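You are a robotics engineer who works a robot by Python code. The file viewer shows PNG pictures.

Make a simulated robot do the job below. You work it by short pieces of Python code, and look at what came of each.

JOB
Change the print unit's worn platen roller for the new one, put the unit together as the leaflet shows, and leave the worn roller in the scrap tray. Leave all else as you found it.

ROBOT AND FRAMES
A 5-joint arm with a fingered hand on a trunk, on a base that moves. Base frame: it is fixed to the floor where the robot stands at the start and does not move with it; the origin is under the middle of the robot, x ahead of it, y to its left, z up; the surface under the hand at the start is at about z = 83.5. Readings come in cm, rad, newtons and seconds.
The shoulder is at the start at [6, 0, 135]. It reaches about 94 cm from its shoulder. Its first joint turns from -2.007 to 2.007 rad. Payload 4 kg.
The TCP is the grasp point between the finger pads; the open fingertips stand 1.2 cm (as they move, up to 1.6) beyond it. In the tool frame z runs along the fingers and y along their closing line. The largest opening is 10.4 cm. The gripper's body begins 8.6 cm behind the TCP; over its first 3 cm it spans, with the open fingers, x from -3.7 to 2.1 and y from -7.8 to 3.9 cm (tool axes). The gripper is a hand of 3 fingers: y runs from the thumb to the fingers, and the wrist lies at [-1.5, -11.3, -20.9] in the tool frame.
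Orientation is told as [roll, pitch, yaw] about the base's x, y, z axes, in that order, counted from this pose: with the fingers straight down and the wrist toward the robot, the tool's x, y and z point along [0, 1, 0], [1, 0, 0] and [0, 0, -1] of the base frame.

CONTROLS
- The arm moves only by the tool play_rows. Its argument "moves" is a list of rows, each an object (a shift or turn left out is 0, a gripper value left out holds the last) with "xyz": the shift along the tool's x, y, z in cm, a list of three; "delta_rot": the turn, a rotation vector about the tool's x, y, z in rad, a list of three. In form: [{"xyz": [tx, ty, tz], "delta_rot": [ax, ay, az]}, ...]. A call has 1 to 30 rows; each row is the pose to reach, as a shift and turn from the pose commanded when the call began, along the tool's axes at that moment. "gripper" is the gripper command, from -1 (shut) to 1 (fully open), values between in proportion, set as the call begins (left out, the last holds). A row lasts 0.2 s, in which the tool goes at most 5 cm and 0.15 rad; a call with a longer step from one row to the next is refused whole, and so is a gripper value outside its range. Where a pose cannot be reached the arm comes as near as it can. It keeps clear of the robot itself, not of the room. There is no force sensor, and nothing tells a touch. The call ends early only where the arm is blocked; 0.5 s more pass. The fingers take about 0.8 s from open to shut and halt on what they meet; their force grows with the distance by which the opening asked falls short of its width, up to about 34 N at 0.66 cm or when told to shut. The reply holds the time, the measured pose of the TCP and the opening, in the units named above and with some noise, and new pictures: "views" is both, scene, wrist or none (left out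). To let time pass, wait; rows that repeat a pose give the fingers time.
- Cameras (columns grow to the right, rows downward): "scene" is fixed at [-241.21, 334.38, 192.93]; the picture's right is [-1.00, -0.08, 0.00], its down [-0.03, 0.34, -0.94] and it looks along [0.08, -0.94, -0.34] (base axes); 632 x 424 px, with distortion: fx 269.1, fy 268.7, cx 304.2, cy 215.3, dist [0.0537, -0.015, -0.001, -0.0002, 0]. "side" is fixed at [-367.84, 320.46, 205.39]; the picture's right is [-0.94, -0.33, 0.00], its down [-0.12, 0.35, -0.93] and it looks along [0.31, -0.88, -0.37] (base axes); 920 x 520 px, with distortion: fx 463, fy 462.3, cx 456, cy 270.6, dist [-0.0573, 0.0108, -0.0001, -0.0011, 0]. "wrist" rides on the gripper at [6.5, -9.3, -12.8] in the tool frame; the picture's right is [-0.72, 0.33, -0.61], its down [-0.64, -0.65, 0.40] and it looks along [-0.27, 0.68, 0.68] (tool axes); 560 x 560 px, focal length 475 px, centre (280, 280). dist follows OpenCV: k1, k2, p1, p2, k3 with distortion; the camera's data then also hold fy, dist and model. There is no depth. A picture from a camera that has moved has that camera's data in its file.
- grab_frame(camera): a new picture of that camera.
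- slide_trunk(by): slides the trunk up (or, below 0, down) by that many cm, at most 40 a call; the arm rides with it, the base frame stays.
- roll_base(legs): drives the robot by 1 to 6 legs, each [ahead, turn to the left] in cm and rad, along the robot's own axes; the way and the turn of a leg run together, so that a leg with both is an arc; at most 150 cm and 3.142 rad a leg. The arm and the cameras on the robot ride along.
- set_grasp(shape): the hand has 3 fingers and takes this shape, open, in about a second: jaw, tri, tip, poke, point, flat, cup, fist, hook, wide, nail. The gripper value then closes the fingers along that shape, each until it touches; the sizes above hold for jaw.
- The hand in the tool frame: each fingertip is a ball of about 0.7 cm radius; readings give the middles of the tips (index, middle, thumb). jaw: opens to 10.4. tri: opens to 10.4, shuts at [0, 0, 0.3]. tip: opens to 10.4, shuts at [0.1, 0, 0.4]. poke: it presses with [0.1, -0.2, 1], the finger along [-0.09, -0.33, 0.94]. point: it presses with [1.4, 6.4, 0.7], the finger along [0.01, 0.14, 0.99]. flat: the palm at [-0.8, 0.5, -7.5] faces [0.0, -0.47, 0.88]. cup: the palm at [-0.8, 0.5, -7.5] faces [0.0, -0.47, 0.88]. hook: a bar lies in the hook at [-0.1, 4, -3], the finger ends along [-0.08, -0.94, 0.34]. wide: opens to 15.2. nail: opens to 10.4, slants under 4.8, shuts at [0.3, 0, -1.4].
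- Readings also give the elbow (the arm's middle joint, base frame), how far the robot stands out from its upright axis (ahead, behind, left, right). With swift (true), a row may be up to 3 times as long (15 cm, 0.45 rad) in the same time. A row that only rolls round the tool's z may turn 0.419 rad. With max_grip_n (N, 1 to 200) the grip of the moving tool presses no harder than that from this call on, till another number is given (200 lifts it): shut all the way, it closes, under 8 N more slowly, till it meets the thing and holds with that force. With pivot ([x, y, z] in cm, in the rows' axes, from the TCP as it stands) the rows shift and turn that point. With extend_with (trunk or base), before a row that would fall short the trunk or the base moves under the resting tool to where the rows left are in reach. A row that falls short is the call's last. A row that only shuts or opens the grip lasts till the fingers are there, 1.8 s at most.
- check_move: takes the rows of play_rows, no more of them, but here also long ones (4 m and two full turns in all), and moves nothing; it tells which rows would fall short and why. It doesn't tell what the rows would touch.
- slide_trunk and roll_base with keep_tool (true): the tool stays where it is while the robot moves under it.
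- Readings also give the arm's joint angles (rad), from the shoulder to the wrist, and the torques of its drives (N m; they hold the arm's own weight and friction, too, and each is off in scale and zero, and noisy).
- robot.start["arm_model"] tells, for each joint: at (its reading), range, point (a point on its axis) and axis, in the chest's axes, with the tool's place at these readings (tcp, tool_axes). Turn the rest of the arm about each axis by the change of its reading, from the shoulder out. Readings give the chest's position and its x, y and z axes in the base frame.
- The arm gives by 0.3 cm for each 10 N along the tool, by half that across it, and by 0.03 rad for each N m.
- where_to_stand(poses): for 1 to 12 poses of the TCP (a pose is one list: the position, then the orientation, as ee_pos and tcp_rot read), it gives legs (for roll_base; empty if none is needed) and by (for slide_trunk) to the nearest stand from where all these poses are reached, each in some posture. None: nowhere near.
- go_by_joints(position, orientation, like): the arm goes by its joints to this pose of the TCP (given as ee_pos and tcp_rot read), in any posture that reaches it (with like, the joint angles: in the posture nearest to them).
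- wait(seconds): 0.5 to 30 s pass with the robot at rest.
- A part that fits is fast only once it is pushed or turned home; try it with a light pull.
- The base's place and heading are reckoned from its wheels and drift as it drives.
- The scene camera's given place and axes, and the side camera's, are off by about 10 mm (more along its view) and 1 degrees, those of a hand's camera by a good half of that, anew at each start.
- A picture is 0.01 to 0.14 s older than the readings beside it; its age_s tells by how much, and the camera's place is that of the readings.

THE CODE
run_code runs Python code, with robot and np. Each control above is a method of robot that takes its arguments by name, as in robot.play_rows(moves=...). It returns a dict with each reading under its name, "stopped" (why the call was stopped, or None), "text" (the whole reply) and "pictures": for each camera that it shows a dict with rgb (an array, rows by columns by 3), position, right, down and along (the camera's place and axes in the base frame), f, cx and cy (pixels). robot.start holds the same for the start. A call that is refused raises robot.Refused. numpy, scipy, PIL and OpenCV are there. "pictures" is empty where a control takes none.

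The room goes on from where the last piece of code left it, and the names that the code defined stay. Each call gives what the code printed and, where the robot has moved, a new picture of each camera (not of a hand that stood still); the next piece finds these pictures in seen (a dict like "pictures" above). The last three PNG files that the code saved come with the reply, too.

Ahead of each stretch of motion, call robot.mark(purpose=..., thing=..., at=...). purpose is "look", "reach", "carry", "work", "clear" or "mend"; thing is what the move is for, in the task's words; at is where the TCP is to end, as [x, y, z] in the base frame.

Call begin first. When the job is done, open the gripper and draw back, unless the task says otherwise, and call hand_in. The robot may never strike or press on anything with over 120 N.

Request:
begin()

```text
The code runs in /workdir/runs/start0.
time: 0.0
ee_pos: [40.07, -19.62, 102.16]
tcp_rot: [0.047, -0.498, -0.608]
grip_width: 10.34
shape: jaw
fingertips: [[0.56, 5.82, 0.29], [-1.08, 5.9, 0.42], [-0.02, -5.92, 0.25]]
joint angles: [0.565, 1.051, 0.0, 2.538, 0.0, -1.59, 0.045]
joint torques: [-0.16, -20.65, 0.07, 1.11, 0.09, -1.13, -0.06]
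elbow: [32.33, -16.76, 148.43]
trunk travel left (down, up): [-86.3, 12.7]
robot x, y, heading: [-0.01, 0.19, -0.004]
stands out: [46.0, 28.6, 32.6, 32.6]
chest position: [0.03, -0.03, 134.91]
chest axes: [[1.0, 0.0, 0.0], [0.0, 1.0, 0.0], [0.0, 0.0, 1.0]]
at 0 s; pictures: scene, wrist, side
```

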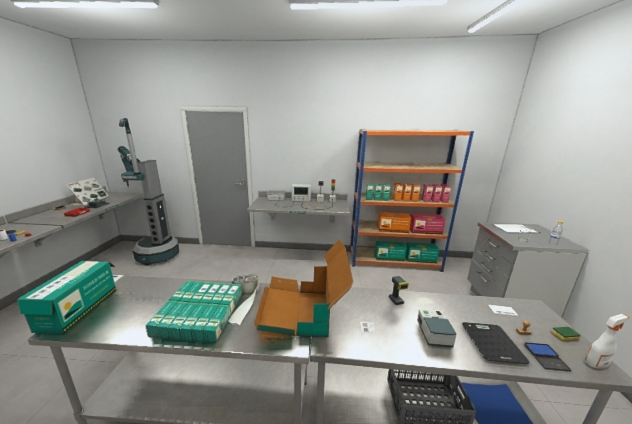

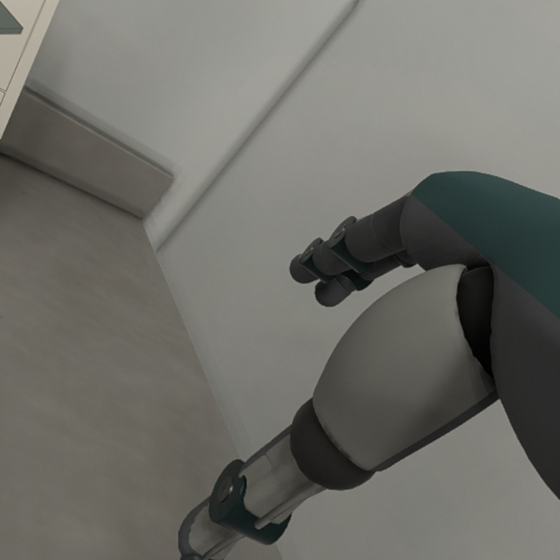

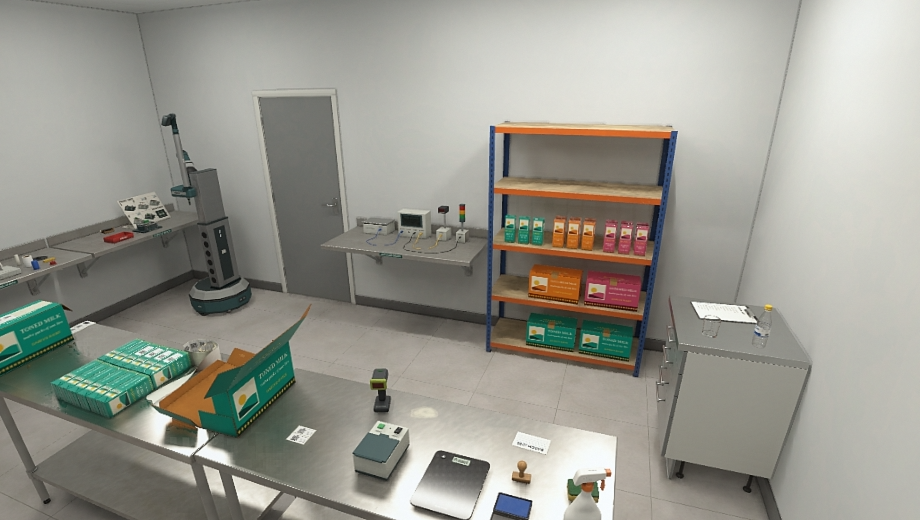

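```python
import numpy as np, cv2
from PIL import Image
s=robot.start
print(s.keys())
print(s['text'])
print(s['arm_model'])
for k,p in s['pictures'].items():
    print(k,{a:b for a,b in p.items() if a!='rgb'})
def crop(rgb,box,z,name):
    im=Image.fromarray(rgb).crop(box); im=im.resize((im.width*z,im.height*z),Image.BICUBIC); im.save(name)
crop(s['pictures']['side']['rgb'],(70,160,230,270),7,'a.png')
crop(s['pictures']['scene']['rgb'],(30,150,160,240),8,'b.png')
```

```text
dict_keys(['stopped', 'text', 'time', 'ee_pos', 'tcp_rot', 'grip_width', 'shape', 'fingertips', 'joint angles', 'joint torques', 'elbow', 'trunk travel left (down, up)', 'robot x, y, heading', 'stands out', 'chest position', 'chest axes', 'pictures', 'arm_model'])
time: 0.0
ee_pos: [40.07, -19.62, 102.16]
tcp_rot: [0.047, -0.498, -0.608]
grip_width: 10.34
shape: jaw
fingertips: [[0.56, 5.82, 0.29], [-1.08, 5.9, 0.42], [-0.02, -5.92, 0.25]]
joint angles: [0.565, 1.051, 0.0, 2.538, 0.0, -1.59, 0.045]
joint torques: [-0.16, -20.65, 0.07, 1.11, 0.09, -1.13, -0.06]
elbow: [32.33, -16.76, 148.43]
trunk travel left (down, up): [-86.3, 12.7]
robot x, y, heading: [-0.01, 0.19, -0.004]
stands out: [46.0, 28.6, 32.6, 32.6]
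chest position: [0.03, -0.03, 134.91]
chest axes: [[1.0, 0.0, 0.0], [0.0, 1.0, 0.0], [0.0, 0.0, 1.0]]
{'at': [0.56566, 1.05016, 0.0, 2.53736, -0.00017, -1.59052, 0.04538], 'range': [[-1.95477, 1.95477], [-0.31416, 2.70526], [0.0, 0.0], [0.03491, 2.56563], [0.0, 0.0], [-2.00713, 2.00713], [-3.00197, 3.00197]], 'point': [[6.0, 0.0, -9.99], [6.0, 0.0, 0.01], [13.45, -4.74, 5.07], [32.42, -16.78, 13.65], [31.14, -15.96, 1.8], [22.36, -10.39, -19.96], [27.74, -13.8, -22.85]], 'axis': [[0.0, 0.0, -1.0], [0.536, 0.8442, 0.0], [0.0, 0.0, 0.0], [0.536, 0.8442, 0.0], [0.0, 0.0, 0.0], [0.536, 0.8442, 0.0], [0.7687, -0.4881, -0.4133]], 'slides': [False, False, False, False, False, False, False], 'tcp': [40.14, -19.7, -32.84], 'tool_axes': [[0.5513, 0.8333, 0.0413], [0.7216, -0.5011, 0.4777], [0.4188, -0.2336, -0.8775]]}
scene {'position': array([-241.21,  334.38,  192.93]), 'right': array([-0.9966, -0.0825,  0.    ]), 'down': array([-0.0278,  0.3356, -0.9416]), 'along': array([ 0.0777, -0.9384, -0.3368]), 'f': 269.1, 'cx': 304.2, 'cy': 215.3, 'fy': 268.7, 'dist': array([ 0.0537, -0.015 , -0.001 , -0.0002,  0.    ]), 'model': 'radial', 'age_s': 0.126}
wrist {'position': array([ 31.83,  -6.81, 109.27]), 'right': array([-0.4189, -0.6195,  0.6639]), 'down': array([-0.6547, -0.3005, -0.6936]), 'along': array([ 0.6292, -0.7252, -0.2797]), 'f': 474.8, 'cx': 280.0, 'cy': 280.0, 'age_s': 0.047}
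side {'position': array([-367.84,  320.46,  205.39]), 'right': array([-0.9435, -0.3313,  0.    ]), 'down': array([-0.124 ,  0.353 , -0.9274]), 'along': array([ 0.3073, -0.875 , -0.3741]), 'f': 463.0, 'cx': 456.0, 'cy': 270.6, 'fy': 462.3, 'dist': array([-0.0573,  0.0108, -0.0001, -0.0011,  0.    ]), 'model': 'radial', 'age_s': 0.094}
at 0 s; pictures: a.png, b.png
```

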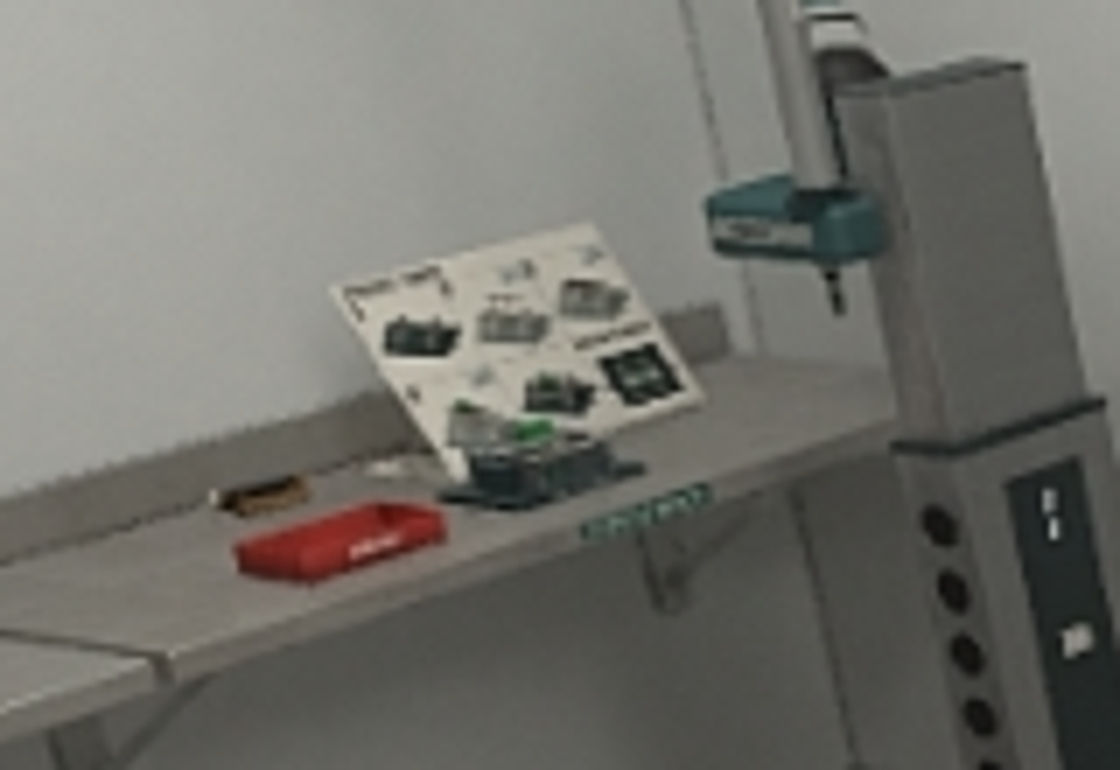

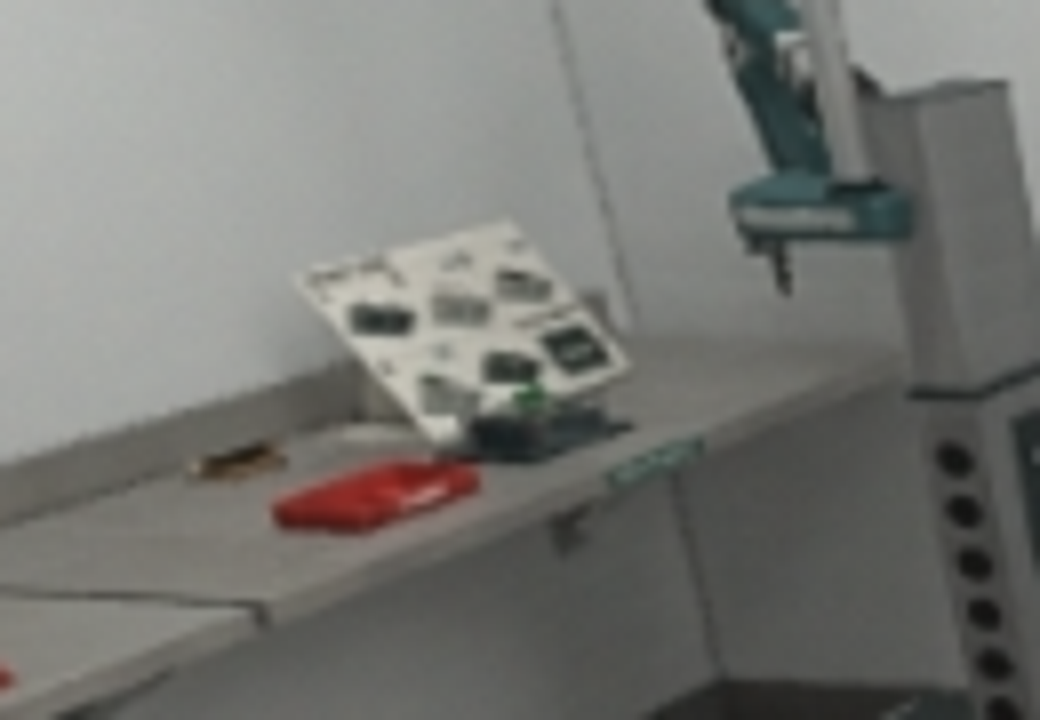

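```python
from scipy.spatial.transform import Rotation as Ro
from scipy.optimize import least_squares
np.set_printoptions(precision=3,suppress=True,linewidth=150)
R0=np.array([[0,1,0],[1,0,0],[0,0,-1.]]).T
def rpy2R(r): return Ro.from_euler('xyz',r).as_matrix()@R0
def R2rpy(R): return Ro.from_matrix(R@R0.T).as_euler('xyz')
print(rpy2R(s['tcp_rot']).T)
def ray(p,uv):
    fy=p.get('fy',p['f'])
    K=np.array([[p['f'],0,p['cx']],[0,fy,p['cy']],[0,0,1.]])
    d=p.get('dist',np.zeros(5))
    n=cv2.undistortPoints(np.array([[uv]],float),K,np.array(d,float))[0,0]
    v=n[0]*p['right']+n[1]*p['down']+p['along']
    return np.array(p['position'],float),v/np.linalg.norm(v)
def onz(p,uv,z):
    o,v=ray(p,uv); return o+v*(z-o[2])/v[2]
def proj(p,X):
    X=np.atleast_2d(X)-p['position']
    c=np.stack([X@p['right'],X@p['down'],X@p['along']],1)
    fy=p.get('fy',p['f'])
    K=np.array([[p['f'],0,p['cx']],[0,fy,p['cy']],[0,0,1.]])
    return cv2.projectPoints(c,np.zeros(3),np.zeros(3),K,np.array(p.get('dist',np.zeros(5)),float))[0][:,0]
def tri(obs):
    A=np.zeros((3,3));b=np.zeros(3)
    for p,uv in obs:
        o,v=ray(p,uv);M=np.eye(3)-np.outer(v,v);A+=M;b+=M@o
    X=np.linalg.solve(A,b)
    return X,[np.round(proj(p,X)[0]-uv,1) for p,uv in obs]
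sd=s['pictures']['side'];sc=s['pictures']['scene']
A=lambda x,y:(70+x/7-.5,160+y/7-.5)
B=lambda x,y:(30+x/8-.5,150+y/8-.5)
for n,a,b in [('leafTL',(330,288),(293,273)),('leafTR',(592,224),(508,220)),('leafBR',(706,402),(632,364)),('green',(533,430),(530,396)),('tray',(340,545),(378,497)),('new',(262,497),(238,462)),('tip',(838,312),(786,295)),('label',(645,512),(655,462)),('joint',(165,660),(262,606))]:
    print(n,tri([(sd,A(*a)),(sc,B(*b))]), onz(sd,A(*a),84),onz(sc,B(*b),84))
print(proj(sd,s['ee_pos']),A(838,312),proj(sc,s['ee_pos']),B(786,295))
```

```text
[[ 0.552  0.833  0.041]
 [ 0.721 -0.502  0.478]
 [ 0.418 -0.234 -0.878]]
leafTL (array([ 66.528,  35.866, 113.228]), [array([-1.2, -4.2]), array([1.3, 3.2])]) [180.579 -39.018  84.   ] [201.604 -94.687  84.   ]
leafTR (array([ 69.565,  -5.992, 112.731]), [array([-1.1, -3.9]), array([1.1, 2.9])]) [181.806 -90.025  84.   ] [ 202.812 -151.313   84.   ]
leafBR (array([56.373, -7.685, 87.333]), [array([-1. , -4.2]), array([1., 3.])]) [52.811 -4.945 84.   ] [ 79.115 -33.506  84.   ]
green (array([40.531, 30.75 , 94.037]), [array([-0.8, -3.6]), array([0.8, 2.7])]) [64.092 14.161 84.   ] [ 80.337 -12.05   84.   ]
tray (array([38.85 , 60.947, 87.668]), [array([-0.8, -4.1]), array([0.9, 3.1])]) [38.874 61.196 84.   ] [59.171 41.049 84.   ]
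new (array([70.015, 49.572, 87.966]), [array([-1. , -4.2]), array([1.1, 3.3])]) [69.914 49.816 84.   ] [94.657 27.046 84.   ]
tip (array([ 27.539,  -9.062, 101.221]), [array([-0.6, -3. ]), array([0.6, 2.1])]) [ 80.004 -52.79   84.   ] [ 88.905 -87.229  84.   ]
label (array([25.39 , 28.675, 83.318]), [array([-0.6, -3.4]), array([0.7, 2.5])]) [13.106 37.999 84.   ] [31.89  21.219 84.   ]
joint (array([26.875, 92.129, 84.12 ]), [array([-0.6, -4.1]), array([0.8, 3.2])]) [16.545 98.519 84.   ] [35.896 83.733 84.   ]
[[187.831 196.961]] (189.21428571428572, 204.07142857142856) [[124.773 185.826]] (127.75, 186.375)
at 0 s; pictures: none, as the robot has not moved
```

```python
am=s['arm_model']
Q0=np.array(am['at']);AX=np.array(am['axis']);PT=np.array(am['point']);JI=[0,1,3,5,6]
RNG=np.array(am['range'])[JI]
def orth(R):
    u,_,vt=np.linalg.svd(R);return u@vt
TR0=orth(np.array(am['tool_axes']).T);TP0=np.array(am['tcp'])
def fk_chest(q5):
    R=np.eye(3);t=np.zeros(3)
    for k,j in enumerate(JI):
        Rj=Ro.from_rotvec(AX[j]/np.linalg.norm(AX[j])*(q5[k]-Q0[j])).as_matrix()
        t=t+R@(PT[j]-Rj@PT[j]);R=R@Rj
    return R@TP0+t,R@TR0
def chest(r): return np.array(r['chest position']),orth(np.array(r['chest axes']).T)
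def fk(q5,r):
    c,C=chest(r);p,R=fk_chest(q5);return c+C@p,C@R
def q5(r): return np.array(r['joint angles'])[JI]
a_tool=TR0.T@AX[6];print(a_tool)
print(fk(q5(s),s))
w=s['pictures']['wrist'];Rs=rpy2R(s['tcp_rot'])
CP=Rs.T@(w['position']-np.array(s['ee_pos']));CR=orth(Rs.T@np.stack([w['right'],w['down'],w['along']],1))
print(CP,CR.T)
def camat(p,R):
    M=R@CR;return dict(position=p+R@CP,right=M[:,0],down=M[:,1],along=M[:,2],f=474.8,cx=280.,cy=280.)
def ik(pos,elev,roll,r,q0=None):
    # elev: angle of roll axis below the horizontal
    c,C=chest(r)
    if q0 is None:q0=q5(r)
    e0=np.arcsin(-AX[6][2])-(Q0[1]+Q0[3]+Q0[5])
    def f(x):
        q=np.array([x[0],x[1],x[2],elev-e0-x[1]-x[2],roll]);return fk(q,r)[0]-pos
    x=least_squares(f,q0[:3]).x
    q=np.array([x[0],x[1],x[2],elev-e0-x[1]-x[2],roll])
    return q,np.linalg.norm(f(x)),bool(np.all(q>=RNG[:,0])&np.all(q<=RNG[:,1]))
pts={'TL':(75,28,111),'TR':(78,-13,111),'BR':(64,-15,85),'BL':(62,26,85),'unit':(49,23,90),'tray':(47,53,86),'new':(78,42,86)}
for pos,el in [((45,-12,108),0.45),((45,-5,108),0.5),((45,5,106),0.6),((42,12,106),0.9)]:
    q,e,ok=ik(np.array(pos),el,0.0,s);p,R=fk(q,s);cm=camat(p,R)
    print(pos,el,q,e,ok,R2rpy(R),cm['position'])
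    print({k:tuple(np.round(proj(cm,np.array(v,float))[0]).astype(int).tolist()) for k,v in pts.items()})
```

```text
[-0.     0.602  0.799]
(array([ 40.128, -19.674, 102.021]), array([[ 0.551,  0.723,  0.417],
       [ 0.834, -0.501, -0.233],
       [ 0.041,  0.476, -0.878]]))
[  6.41   -8.974 -12.685] [[-0.72   0.326 -0.613]
 [-0.64  -0.653  0.405]
 [-0.268  0.684  0.678]]
(45, -12, 108) 0.45 [ 0.335  0.769  2.624 -1.372  0.   ] 7.944109290391274e-15 False [-0.    -0.475 -0.335] [ 34.092  -1.414 115.176]
{'TL': (-635, -714), 'TR': (223, 83), 'BR': (59, 386), 'BL': (-1148, -13), 'unit': (-3034, -48), 'tray': (2735, 856), 'new': (-1249, -410)}
(45, -5, 108) 0.5 [ 0.165  0.732  2.66  -1.321  0.   ] 1.551136925266137e-14 False [-0.    -0.425 -0.165] [ 32.831   3.529 115.856]
{'TL': (-140, -293), 'TR': (332, 164), 'BR': (169, 426), 'BL': (-451, 127), 'unit': (-816, 182), 'tray': (-16710, -4526), 'new': (-477, -106)}
(45, 5, 106) 0.6 [-0.09   0.731  2.617 -1.177  0.   ] 8.881784197001252e-16 False [-0.    -0.325  0.09 ] [ 31.92   10.257 115.155]
{'TL': (179, -86), 'TR': (500, 265), 'BR': (310, 500), 'BL': (-64, 204), 'unit': (-191, 257), 'tray': (-999, -214), 'new': (-65, 37)}
(42, 12, 106) 0.9 [-0.283  0.549  2.553 -0.631  0.   ] 1.5595087807150179e-12 True [-0.    -0.025  0.283] [ 31.291  15.563 118.457]
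{'TL': (405, -53), 'TR': (690, 341), 'BR': (417, 516), 'BL': (154, 198), 'unit': (80, 255), 'tray': (-257, -73), 'new': (169, 39)}
at 0 s; pictures: none, as the robot has not moved
```

```python
import pickle
last=s
E0=np.arcsin(-AX[6][2])-(Q0[1]+Q0[3]+Q0[5])
def meas(r): return np.array(r['ee_pos']),rpy2R(r['tcp_rot'])
def state(r):
    q=q5(r);return np.array(r['ee_pos']),E0+q[1]+q[2]+q[3],q[4]
cmd=list(fk(q5(s),s))
PICS=[]
def rows_from(poses,base=None):
    p0,Rr=base if base is not None else cmd
    return [dict(xyz=(Rr.T@(p-p0)).round(4).tolist(),delta_rot=Ro.from_matrix(Rr.T@R).as_rotvec().round(5).tolist()) for p,R in poses]
def show(r):
    print('t',r['time'],'stopped',r['stopped'],'pos',r['ee_pos'],'rot',r['tcp_rot'],'w',r['grip_width'],'q',q5(r),'tq',np.array(r['joint torques'])[JI],'chest',r['chest position'],'base',r['robot x, y, heading'])
def play(poses,**kw):
    global last,cmd
    r=robot.play_rows(moves=rows_from(poses),**kw);last=r
    cmd=[poses[-1][0].copy(),poses[-1][1].copy()]
    show(r);p,R=meas(r)
    print('   err',p-cmd[0],Ro.from_matrix(R@cmd[1].T).as_rotvec())
    return r
def path(way,step=4.0,rstep=0.13,ease=True,r=None):
    # way: list of (pos,elev,roll), first is the present one
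    r=r or last
    from scipy.interpolate import PchipInterpolator
    W=np.array([np.r_[w[0],w[1],w[2]] for w in way],float)
    d=np.maximum(np.linalg.norm(np.diff(W[:,:3],axis=0),axis=1)/step,np.linalg.norm(np.diff(W[:,3:],axis=0),axis=1)/rstep)
    t=np.r_[0,np.cumsum(np.maximum(d,1e-3))];F=PchipInterpolator(t,W) if len(W)>2 else (lambda u:W[0]+(W[1]-W[0])*u/t[-1])
    n=max(1,int(np.ceil(t[-1])))
    while True:
        u=np.arange(1,n+1)/n
        if ease and n>3:u=0.6*u+0.4*(3*u**2-2*u**3)
        out=[];q=q5(r);bad=False
        for x in u*t[-1]:
            v=F(x);q,e,ok=ik(v[:3],v[3],v[4],r,q);out.append(fk(q,r))
            if e>0.01 or not ok:bad=(v,q)
        P=[cmd]+out
        if all(np.linalg.norm(a[0]-b[0])<min(4.9,step*1.25) and Ro.from_matrix(a[1].T@b[1]).magnitude()<0.147 for a,b in zip(P,P[1:])) or n>60:break
        n+=1
    if bad is not False:print('LIMIT',bad)
    return out
def upright(p,name,z=2,size=None,look=None,f=None):
    a=p['along'] if look is None else np.array(look)-p['position'];a=a/np.linalg.norm(a)
    rt=np.cross(a,[0,0,1.]);rt/=np.linalg.norm(rt);dn=np.cross(a,rt)
    size=size or (1300,1300);f=f or p['f']*z*0.85
    K2=np.array([[f,0,size[0]/2],[0,f,size[1]/2],[0,0,1]]);K=np.array([[p['f'],0,p['cx']],[0,p['f'],p['cy']],[0,0,1]])
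    H=K2@np.stack([rt,dn,a])@np.stack([p['right'],p['down'],p['along']],1)@np.linalg.inv(K)
    im=cv2.warpPerspective(p['rgb'],H,size,flags=cv2.INTER_CUBIC);Image.fromarray(im).save(name)
    return dict(position=p['position'],right=rt,down=dn,along=a,f=f,cx=size[0]/2,cy=size[1]/2,rgb=im)
cur=state(s);print(cur)
tgt=(np.array([50,-1,107.]),0.55,0.0)
P=path([cur,tgt]);print(len(P),ik(*tgt,s))
print(robot.check_move(moves=rows_from(P))['text'])
```

```text
(array([ 40.07, -19.62, 102.16]), np.float64(0.42807509889288187), np.float64(0.045))
LIMIT (array([ 45.035, -10.31 , 104.58 ,   0.489,   0.022]), array([ 0.297,  0.882,  2.574, -1.396,  0.022]))
6 (array([ 0.056,  0.72 ,  2.511, -1.11 ,  0.   ]), np.float64(9.03964967257949e-13), True)
would fall short: row 2, 3 (row 2: joint 3 at its end (1 is at the shoulder); short by 1.9 cm and 0.052 rad; another posture of the arm reaches the last pose; with extend_with the robot looks for a place from which the rows are in reach)
fingertips at the last pose, as now bent (base frame): [[55.5, -0.7, 109.0], [55.6, -2.4, 109.0], [44.6, -0.7, 104.8]]
at 0 s; pictures: scene, wrist, side
```

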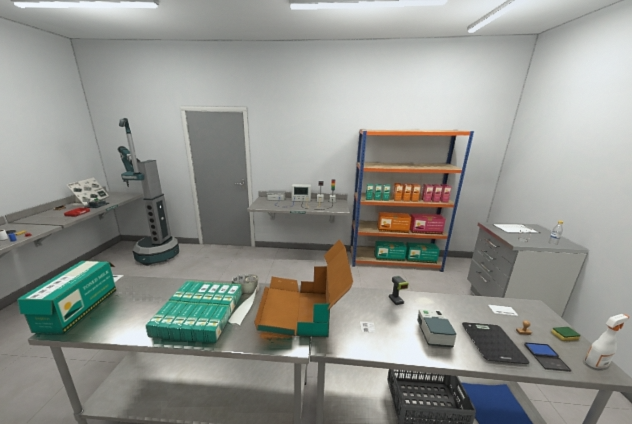

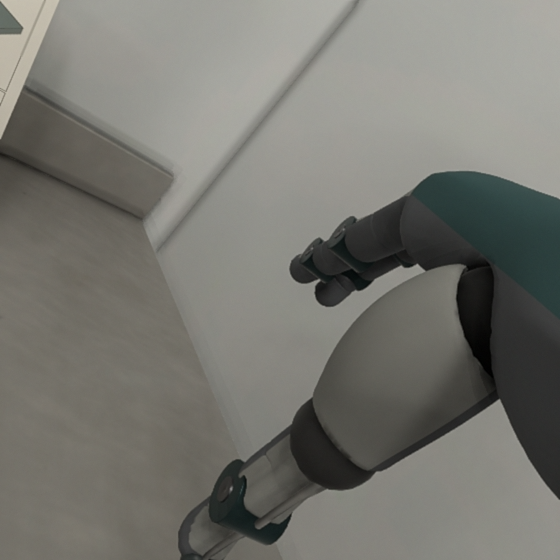

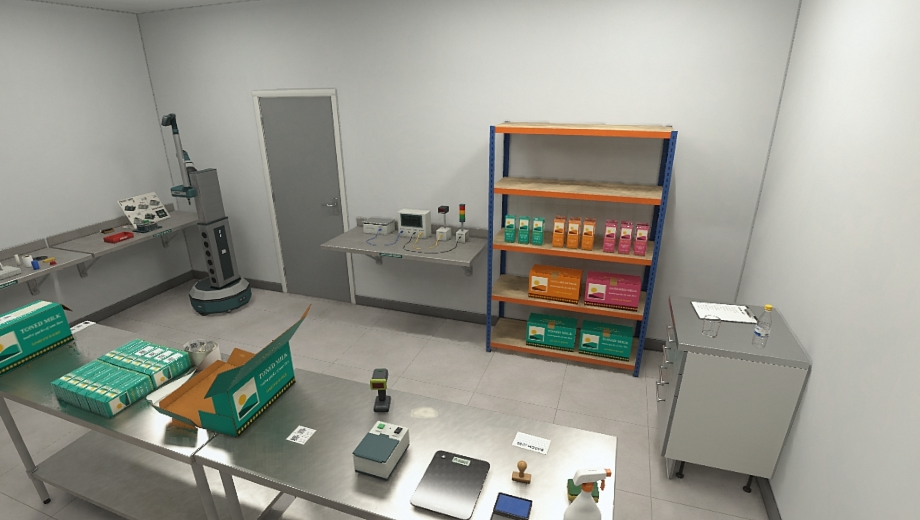

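```python
P=path([cur,(np.array([47,-11,104.5]),0.49,0.02),tgt]);print(len(P))
robot.mark(purpose='look',thing='leaflet',at=tgt[0].tolist())
r=play(P,views='wrist')
p1=r['pictures']['wrist'];PICS.append(p1)
u1=upright(p1,'a.png')
```

```text
6
t 1.7 stopped None pos [50.09, -1.43, 107.22] rot [0.002, -0.375, -0.065] w 10.34 q [ 0.063  0.717  2.508 -1.103  0.   ] tq [ -0.49 -19.24  -1.21  -1.14   0.07] chest [0.03, -0.03, 134.91] base [-0.01, 0.19, -0.004]
   err [ 0.09 -0.43  0.22] [ 0.002 -0.    -0.008]
at 2 s; pictures: scene, wrist, side, a.png
```

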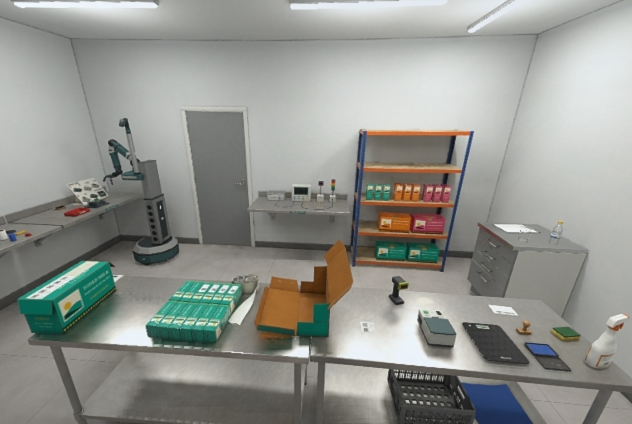

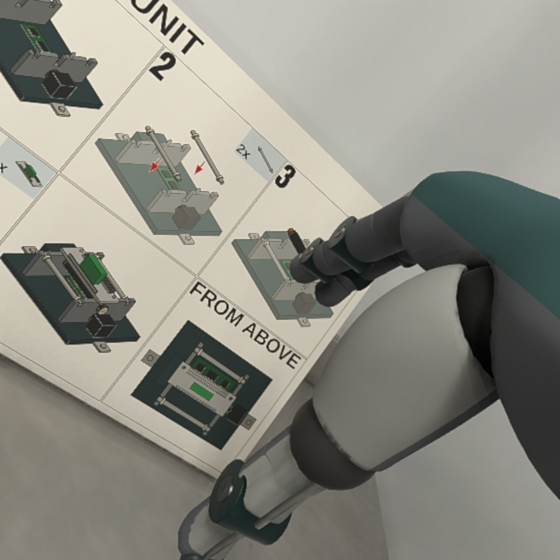

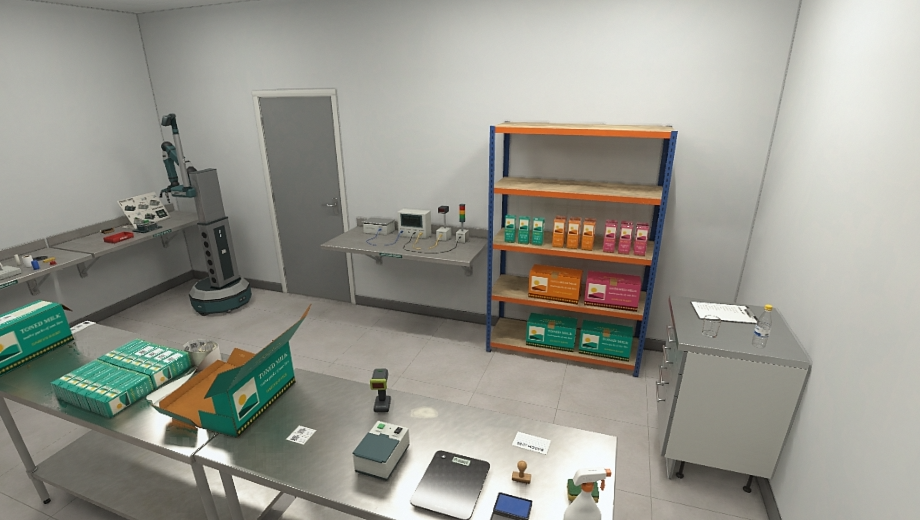

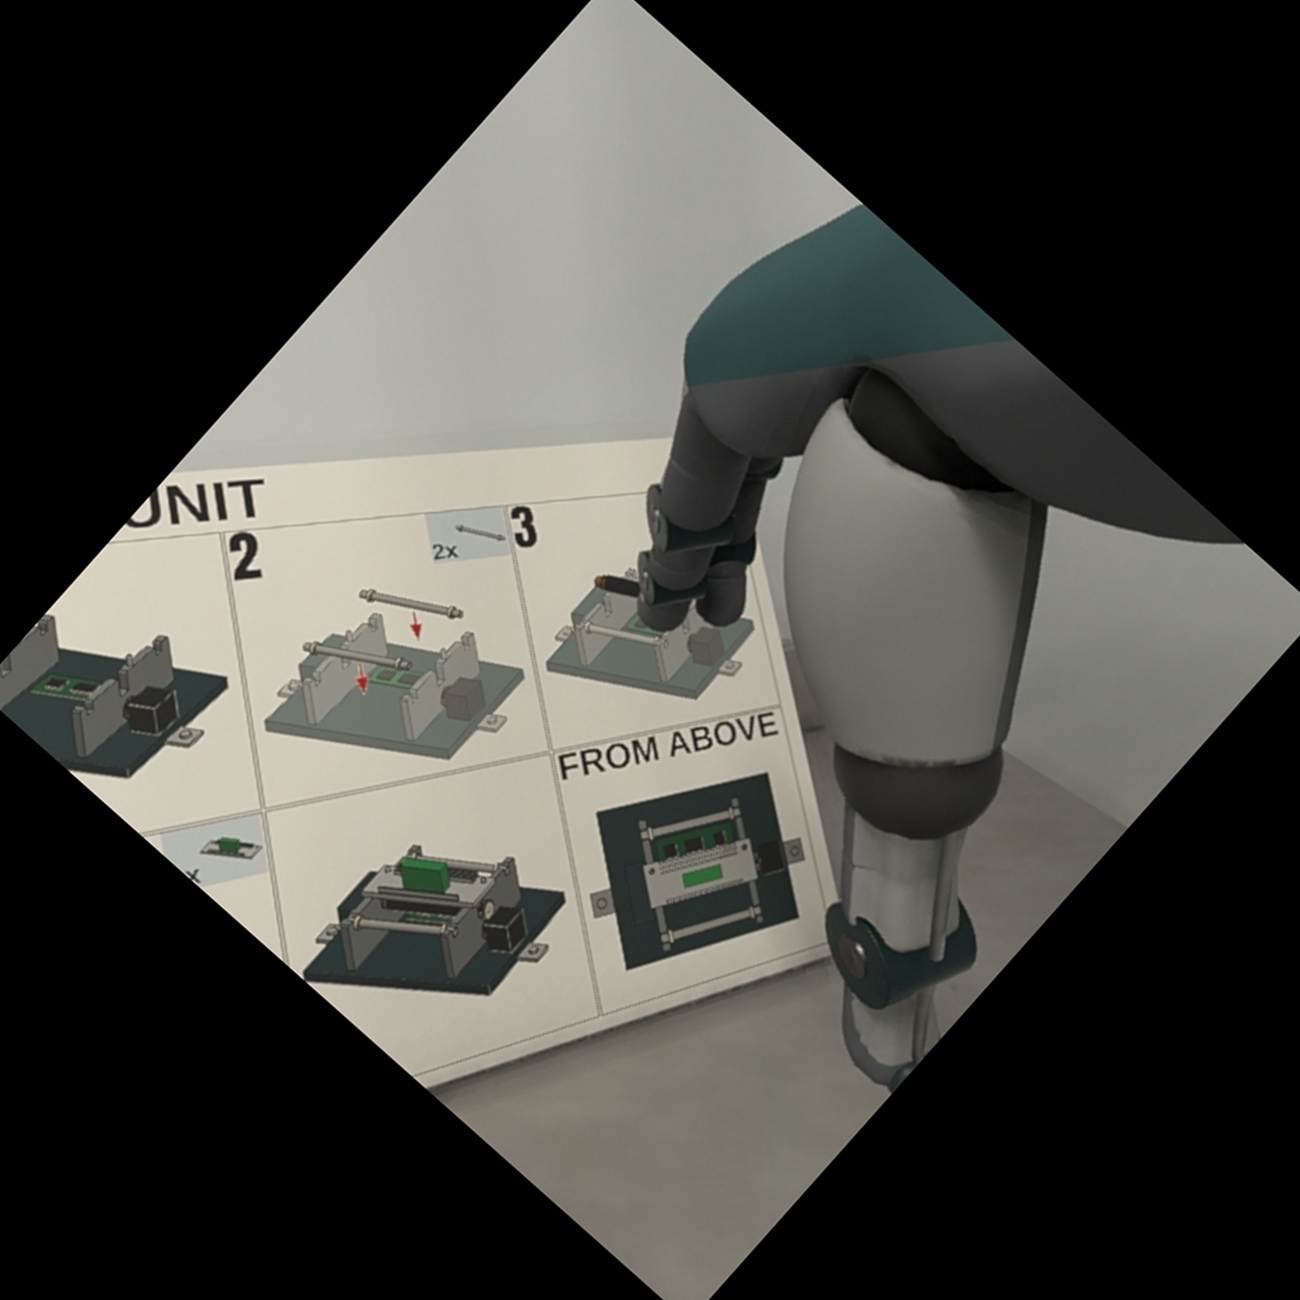

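```python
def grab(n=4,cam='wrist'):
    rs=[robot.grab_frame(camera=cam) for _ in range(n)]
    ps=[x['pictures'][cam] for x in rs]
    p=dict(ps[-1]);p['rgb']=np.mean([x['rgb'].astype(float) for x in ps],0).round().astype(np.uint8)
    if cam=='wrist':
        p['position']=np.mean([x['position'] for x in ps],0)
        M=orth(np.mean([np.stack([x['right'],x['down'],x['along']],1) for x in ps],0));p['right'],p['down'],p['along']=M.T
    return p,rs
p1,rs=grab(4)
for x in rs:print(x['text'][:200].replace('\n',' | '),x['pictures']['wrist']['position'])
def zoom(p,uv,name,z=6,size=(1100,800)):
    o,v=ray(p,uv);return upright(p,name,f=475*z,size=size,look=o+v*30)
zoom(p1,(70,300),'a.png',7);zoom(p1,(200,385),'b.png',7);zoom(p1,(280,270),'c.png',7);
```

```text
taken [ 37.28   6.01 115.7 ]
taken [ 37.28   6.01 115.7 ]
taken [ 37.28   6.01 115.7 ]
taken [ 37.28   6.01 115.7 ]
at 2 s; pictures: a.png, b.png, c.png
```

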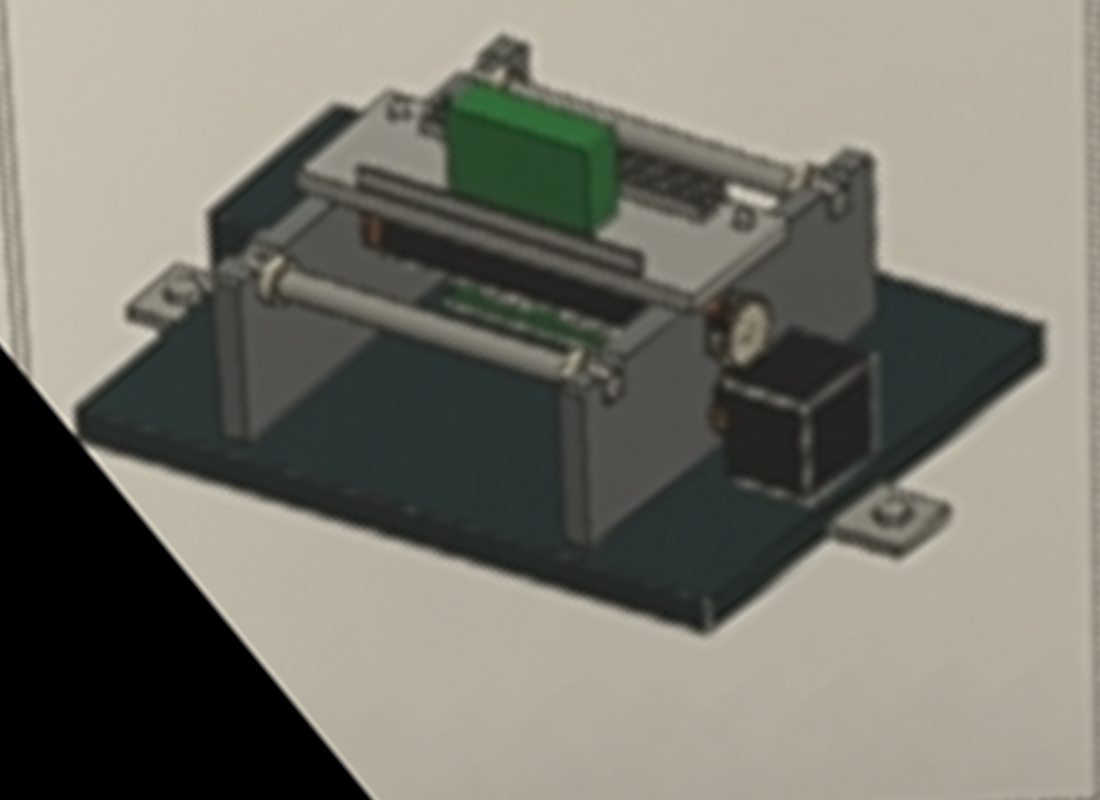

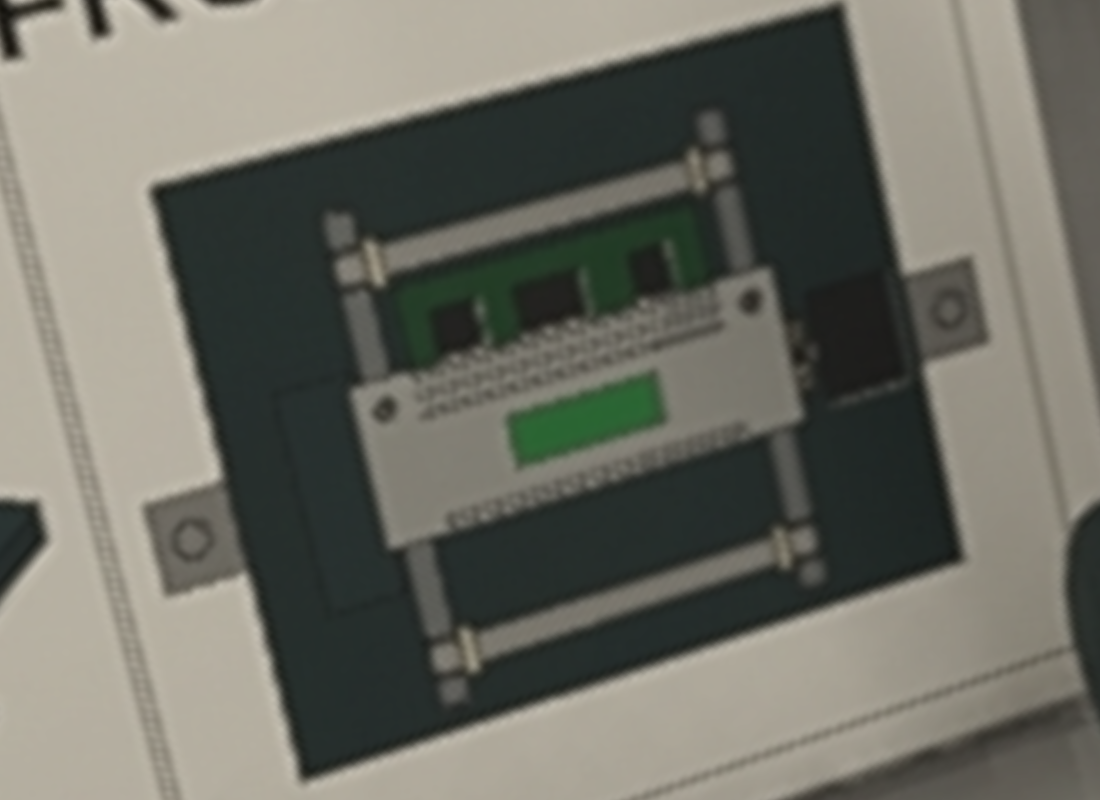

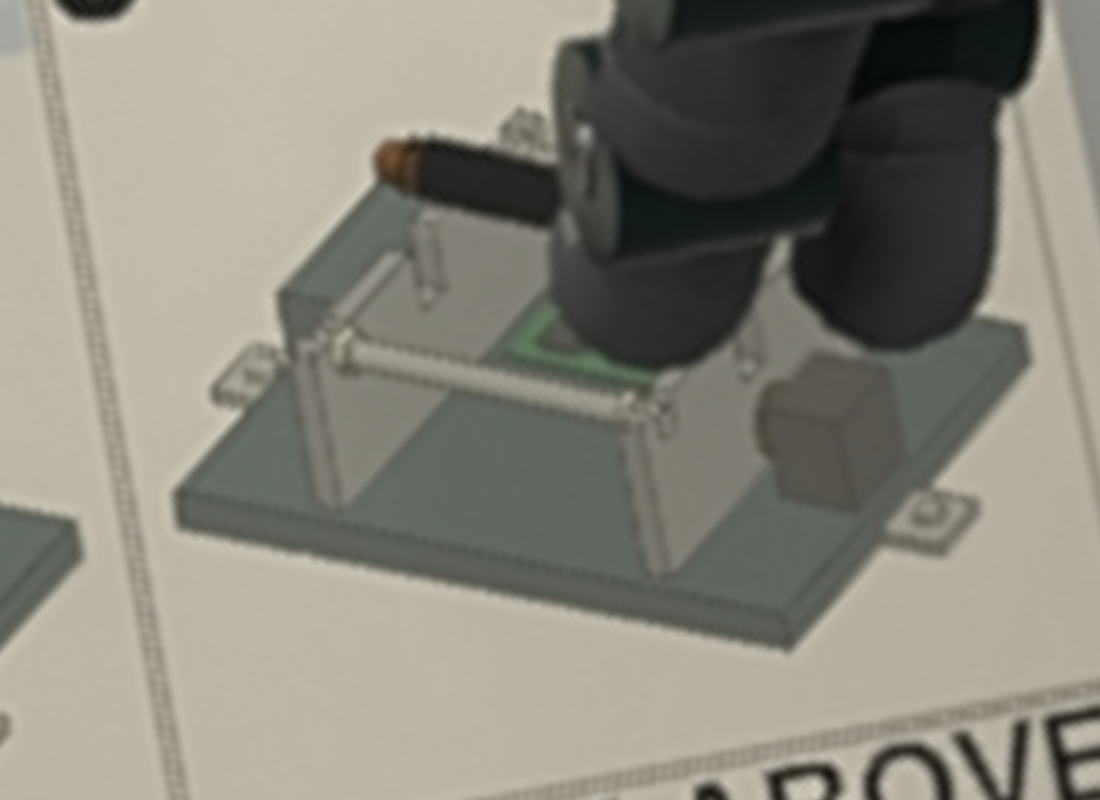

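```python
PICS[0]=p1
cmd=list(fk(q5(last),last));print(cmd[0])
tgt=(np.array([46,12,105.5]),0.8,0.0)
q,e,ok=ik(*tgt,last);print(q,ok);cm=camat(*fk(q,last));print({k:tuple(np.round(proj(cm,np.array(v,float))[0]).astype(int).tolist()) for k,v in pts.items()})
P=path([state(last),tgt]);print(len(P))
robot.mark(purpose='look',thing='leaflet and print unit',at=tgt[0].tolist())
r=play(P)
p2,_=grab();PICS.append(p2)
u2=upright(p2,'a.png')
```

```text
[ 50.131  -1.301 107.059]
[-0.256  0.629  2.481 -0.739  0.   ] True
{'TL': (352, -36), 'TR': (661, 358), 'BR': (398, 562), 'BL': (96, 231), 'unit': (1, 300), 'tray': (-421, -70), 'new': (111, 63)}
4
t 2.9 stopped None pos [45.85, 11.88, 105.68] rot [-0.006, -0.13, 0.259] w 10.34 q [-0.255  0.627  2.491 -0.752 -0.007] tq [ -0.22 -20.24  -1.59  -0.74   0.01] chest [0.01, 0.07, 135.03] base [-0.01, 0.19, -0.004]
   err [-0.15 -0.12  0.18] [-0.004 -0.006  0.002]
at 3 s; pictures: scene, wrist, side, a.png
```

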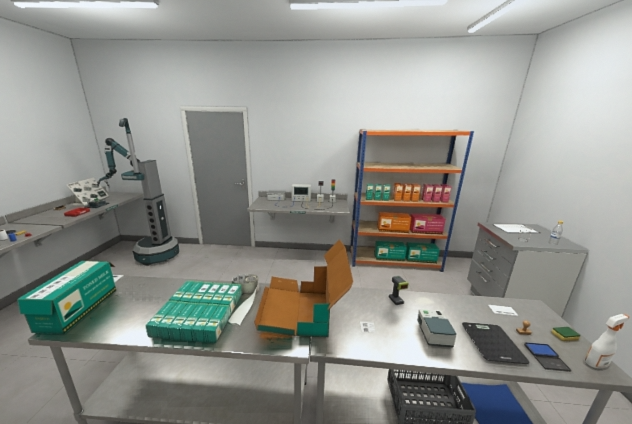

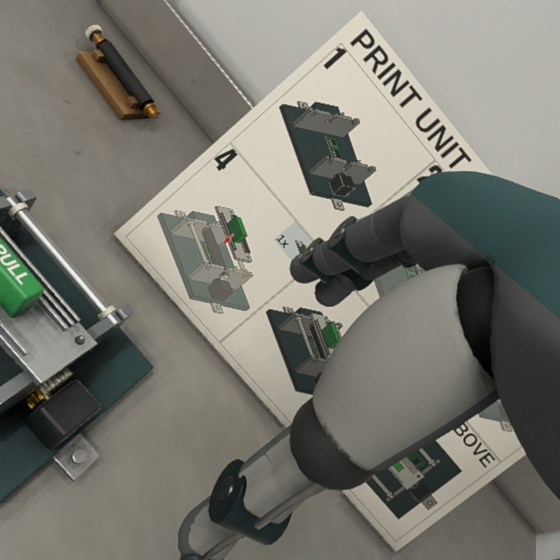

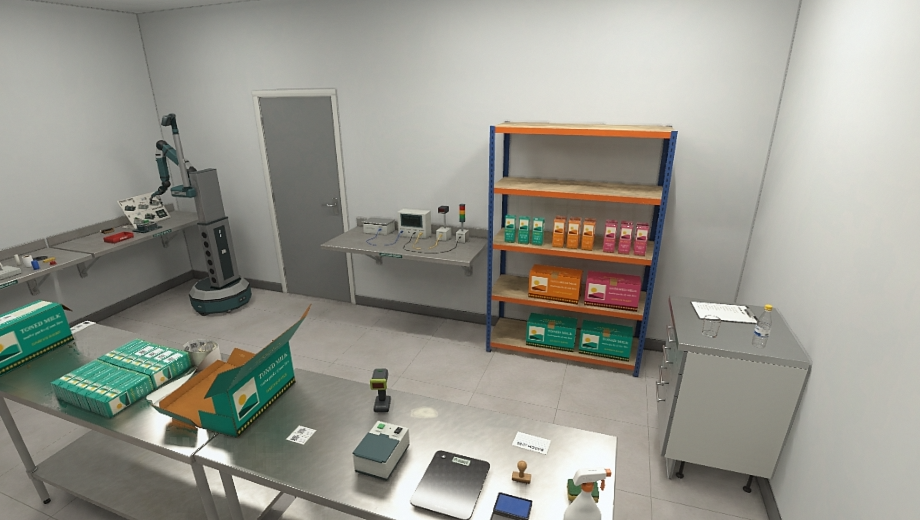

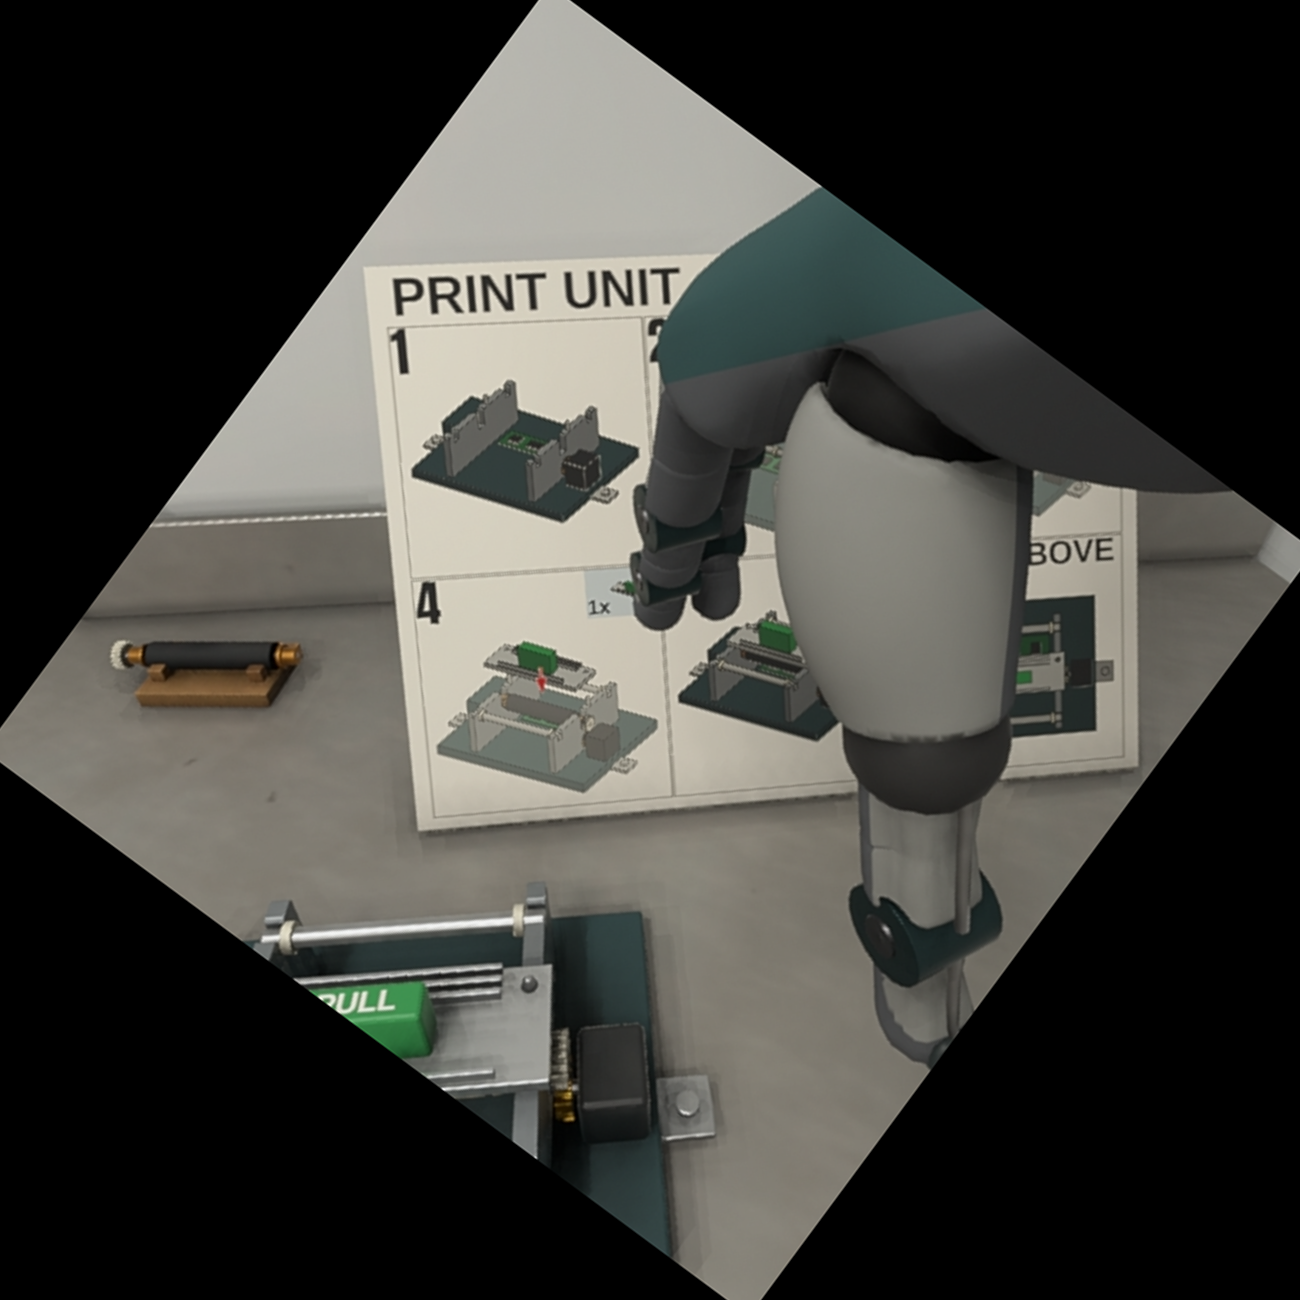

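```python
for n,uv,z in [('leafBL',(420,831),83.5),('leafBR',(1140,769),83.5),('brk near R',(716,1138),83.5),('brk near L',(661,1141),83.5),('bolt',(688,1103),84.2),('plate far R',(641,912),84.5),('plate R near',(668,1240),84.5),('cradle FL',(141,708),83.5),('cradle FR',(270,707),83.5),('wall L',(95,616),83.5),('wall R',(385,603),83.5),('wall RR',(1250,557),83.5)]:
    print(n,onz(u2,uv,z))
for z in (86,87,88):print(z,onz(u2,(120,655),z),onz(u2,(298,654),z))
for z in (89,90,91):print(z,'rod',onz(u2,(288,937),z),onz(u2,(519,920),z),'pin',onz(u2,(529,984),z),'edge',onz(u2,(551,966),z),onz(u2,(549,1081),z))
print(tri([(u1,(233-3,533-0)),(u2,(643,319))]))
za=zoom(p2,(120,75),'a.png',8);zb=zoom(p2,(50,340),'b.png',4,size=(1100,1100));zc=zoom(p2,(205,260),'c.png',7)
```

```text
leafBL [64.606 25.441 83.5  ]
leafBR [ 66.01  -16.368  83.5  ]
brk near R [47.876 11.679 83.5  ]
brk near L [47.942 13.814 83.5  ]
bolt [48.939 12.663 84.2  ]
plate far R [57.7   13.875 84.5  ]
plate R near [44.358 13.913 84.5  ]
cradle FL [76.678 45.056 83.5  ]
cradle FR [76.101 36.738 83.5  ]
wall L [88.263 53.207 83.5  ]
wall R [88.348 31.612 83.5  ]
wall RR [ 89.8   -40.402  83.5  ]
86 [79.221 46.548 86.   ] [78.386 34.948 86.   ]
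87 [77.76  45.547 87.   ] [76.952 34.32  87.   ]
88 [76.298 44.546 88.   ] [75.517 33.692 88.   ]
89 rod [54.365 28.228 89.   ] [54.415 19.069 89.   ] pin [51.526 18.549 89.   ] edge [52.218 17.732 89.   ] [47.831 17.722 89.   ]
90 rod [53.632 27.772 90.   ] [53.68  18.939 90.   ] pin [50.893 18.437 90.   ] edge [51.561 17.649 90.   ] [47.33  17.639 90.   ]
91 rod [52.898 27.316 91.   ] [52.944 18.808 91.   ] pin [50.261 18.325 91.   ] edge [50.904 17.566 91.   ] [46.829 17.556 91.   ]
(array([ 82.224,  11.842, 105.613]), [array([0.1, 0.9]), array([ 0. , -0.9])])
at 3 s; pictures: a.png, b.png, c.png
```

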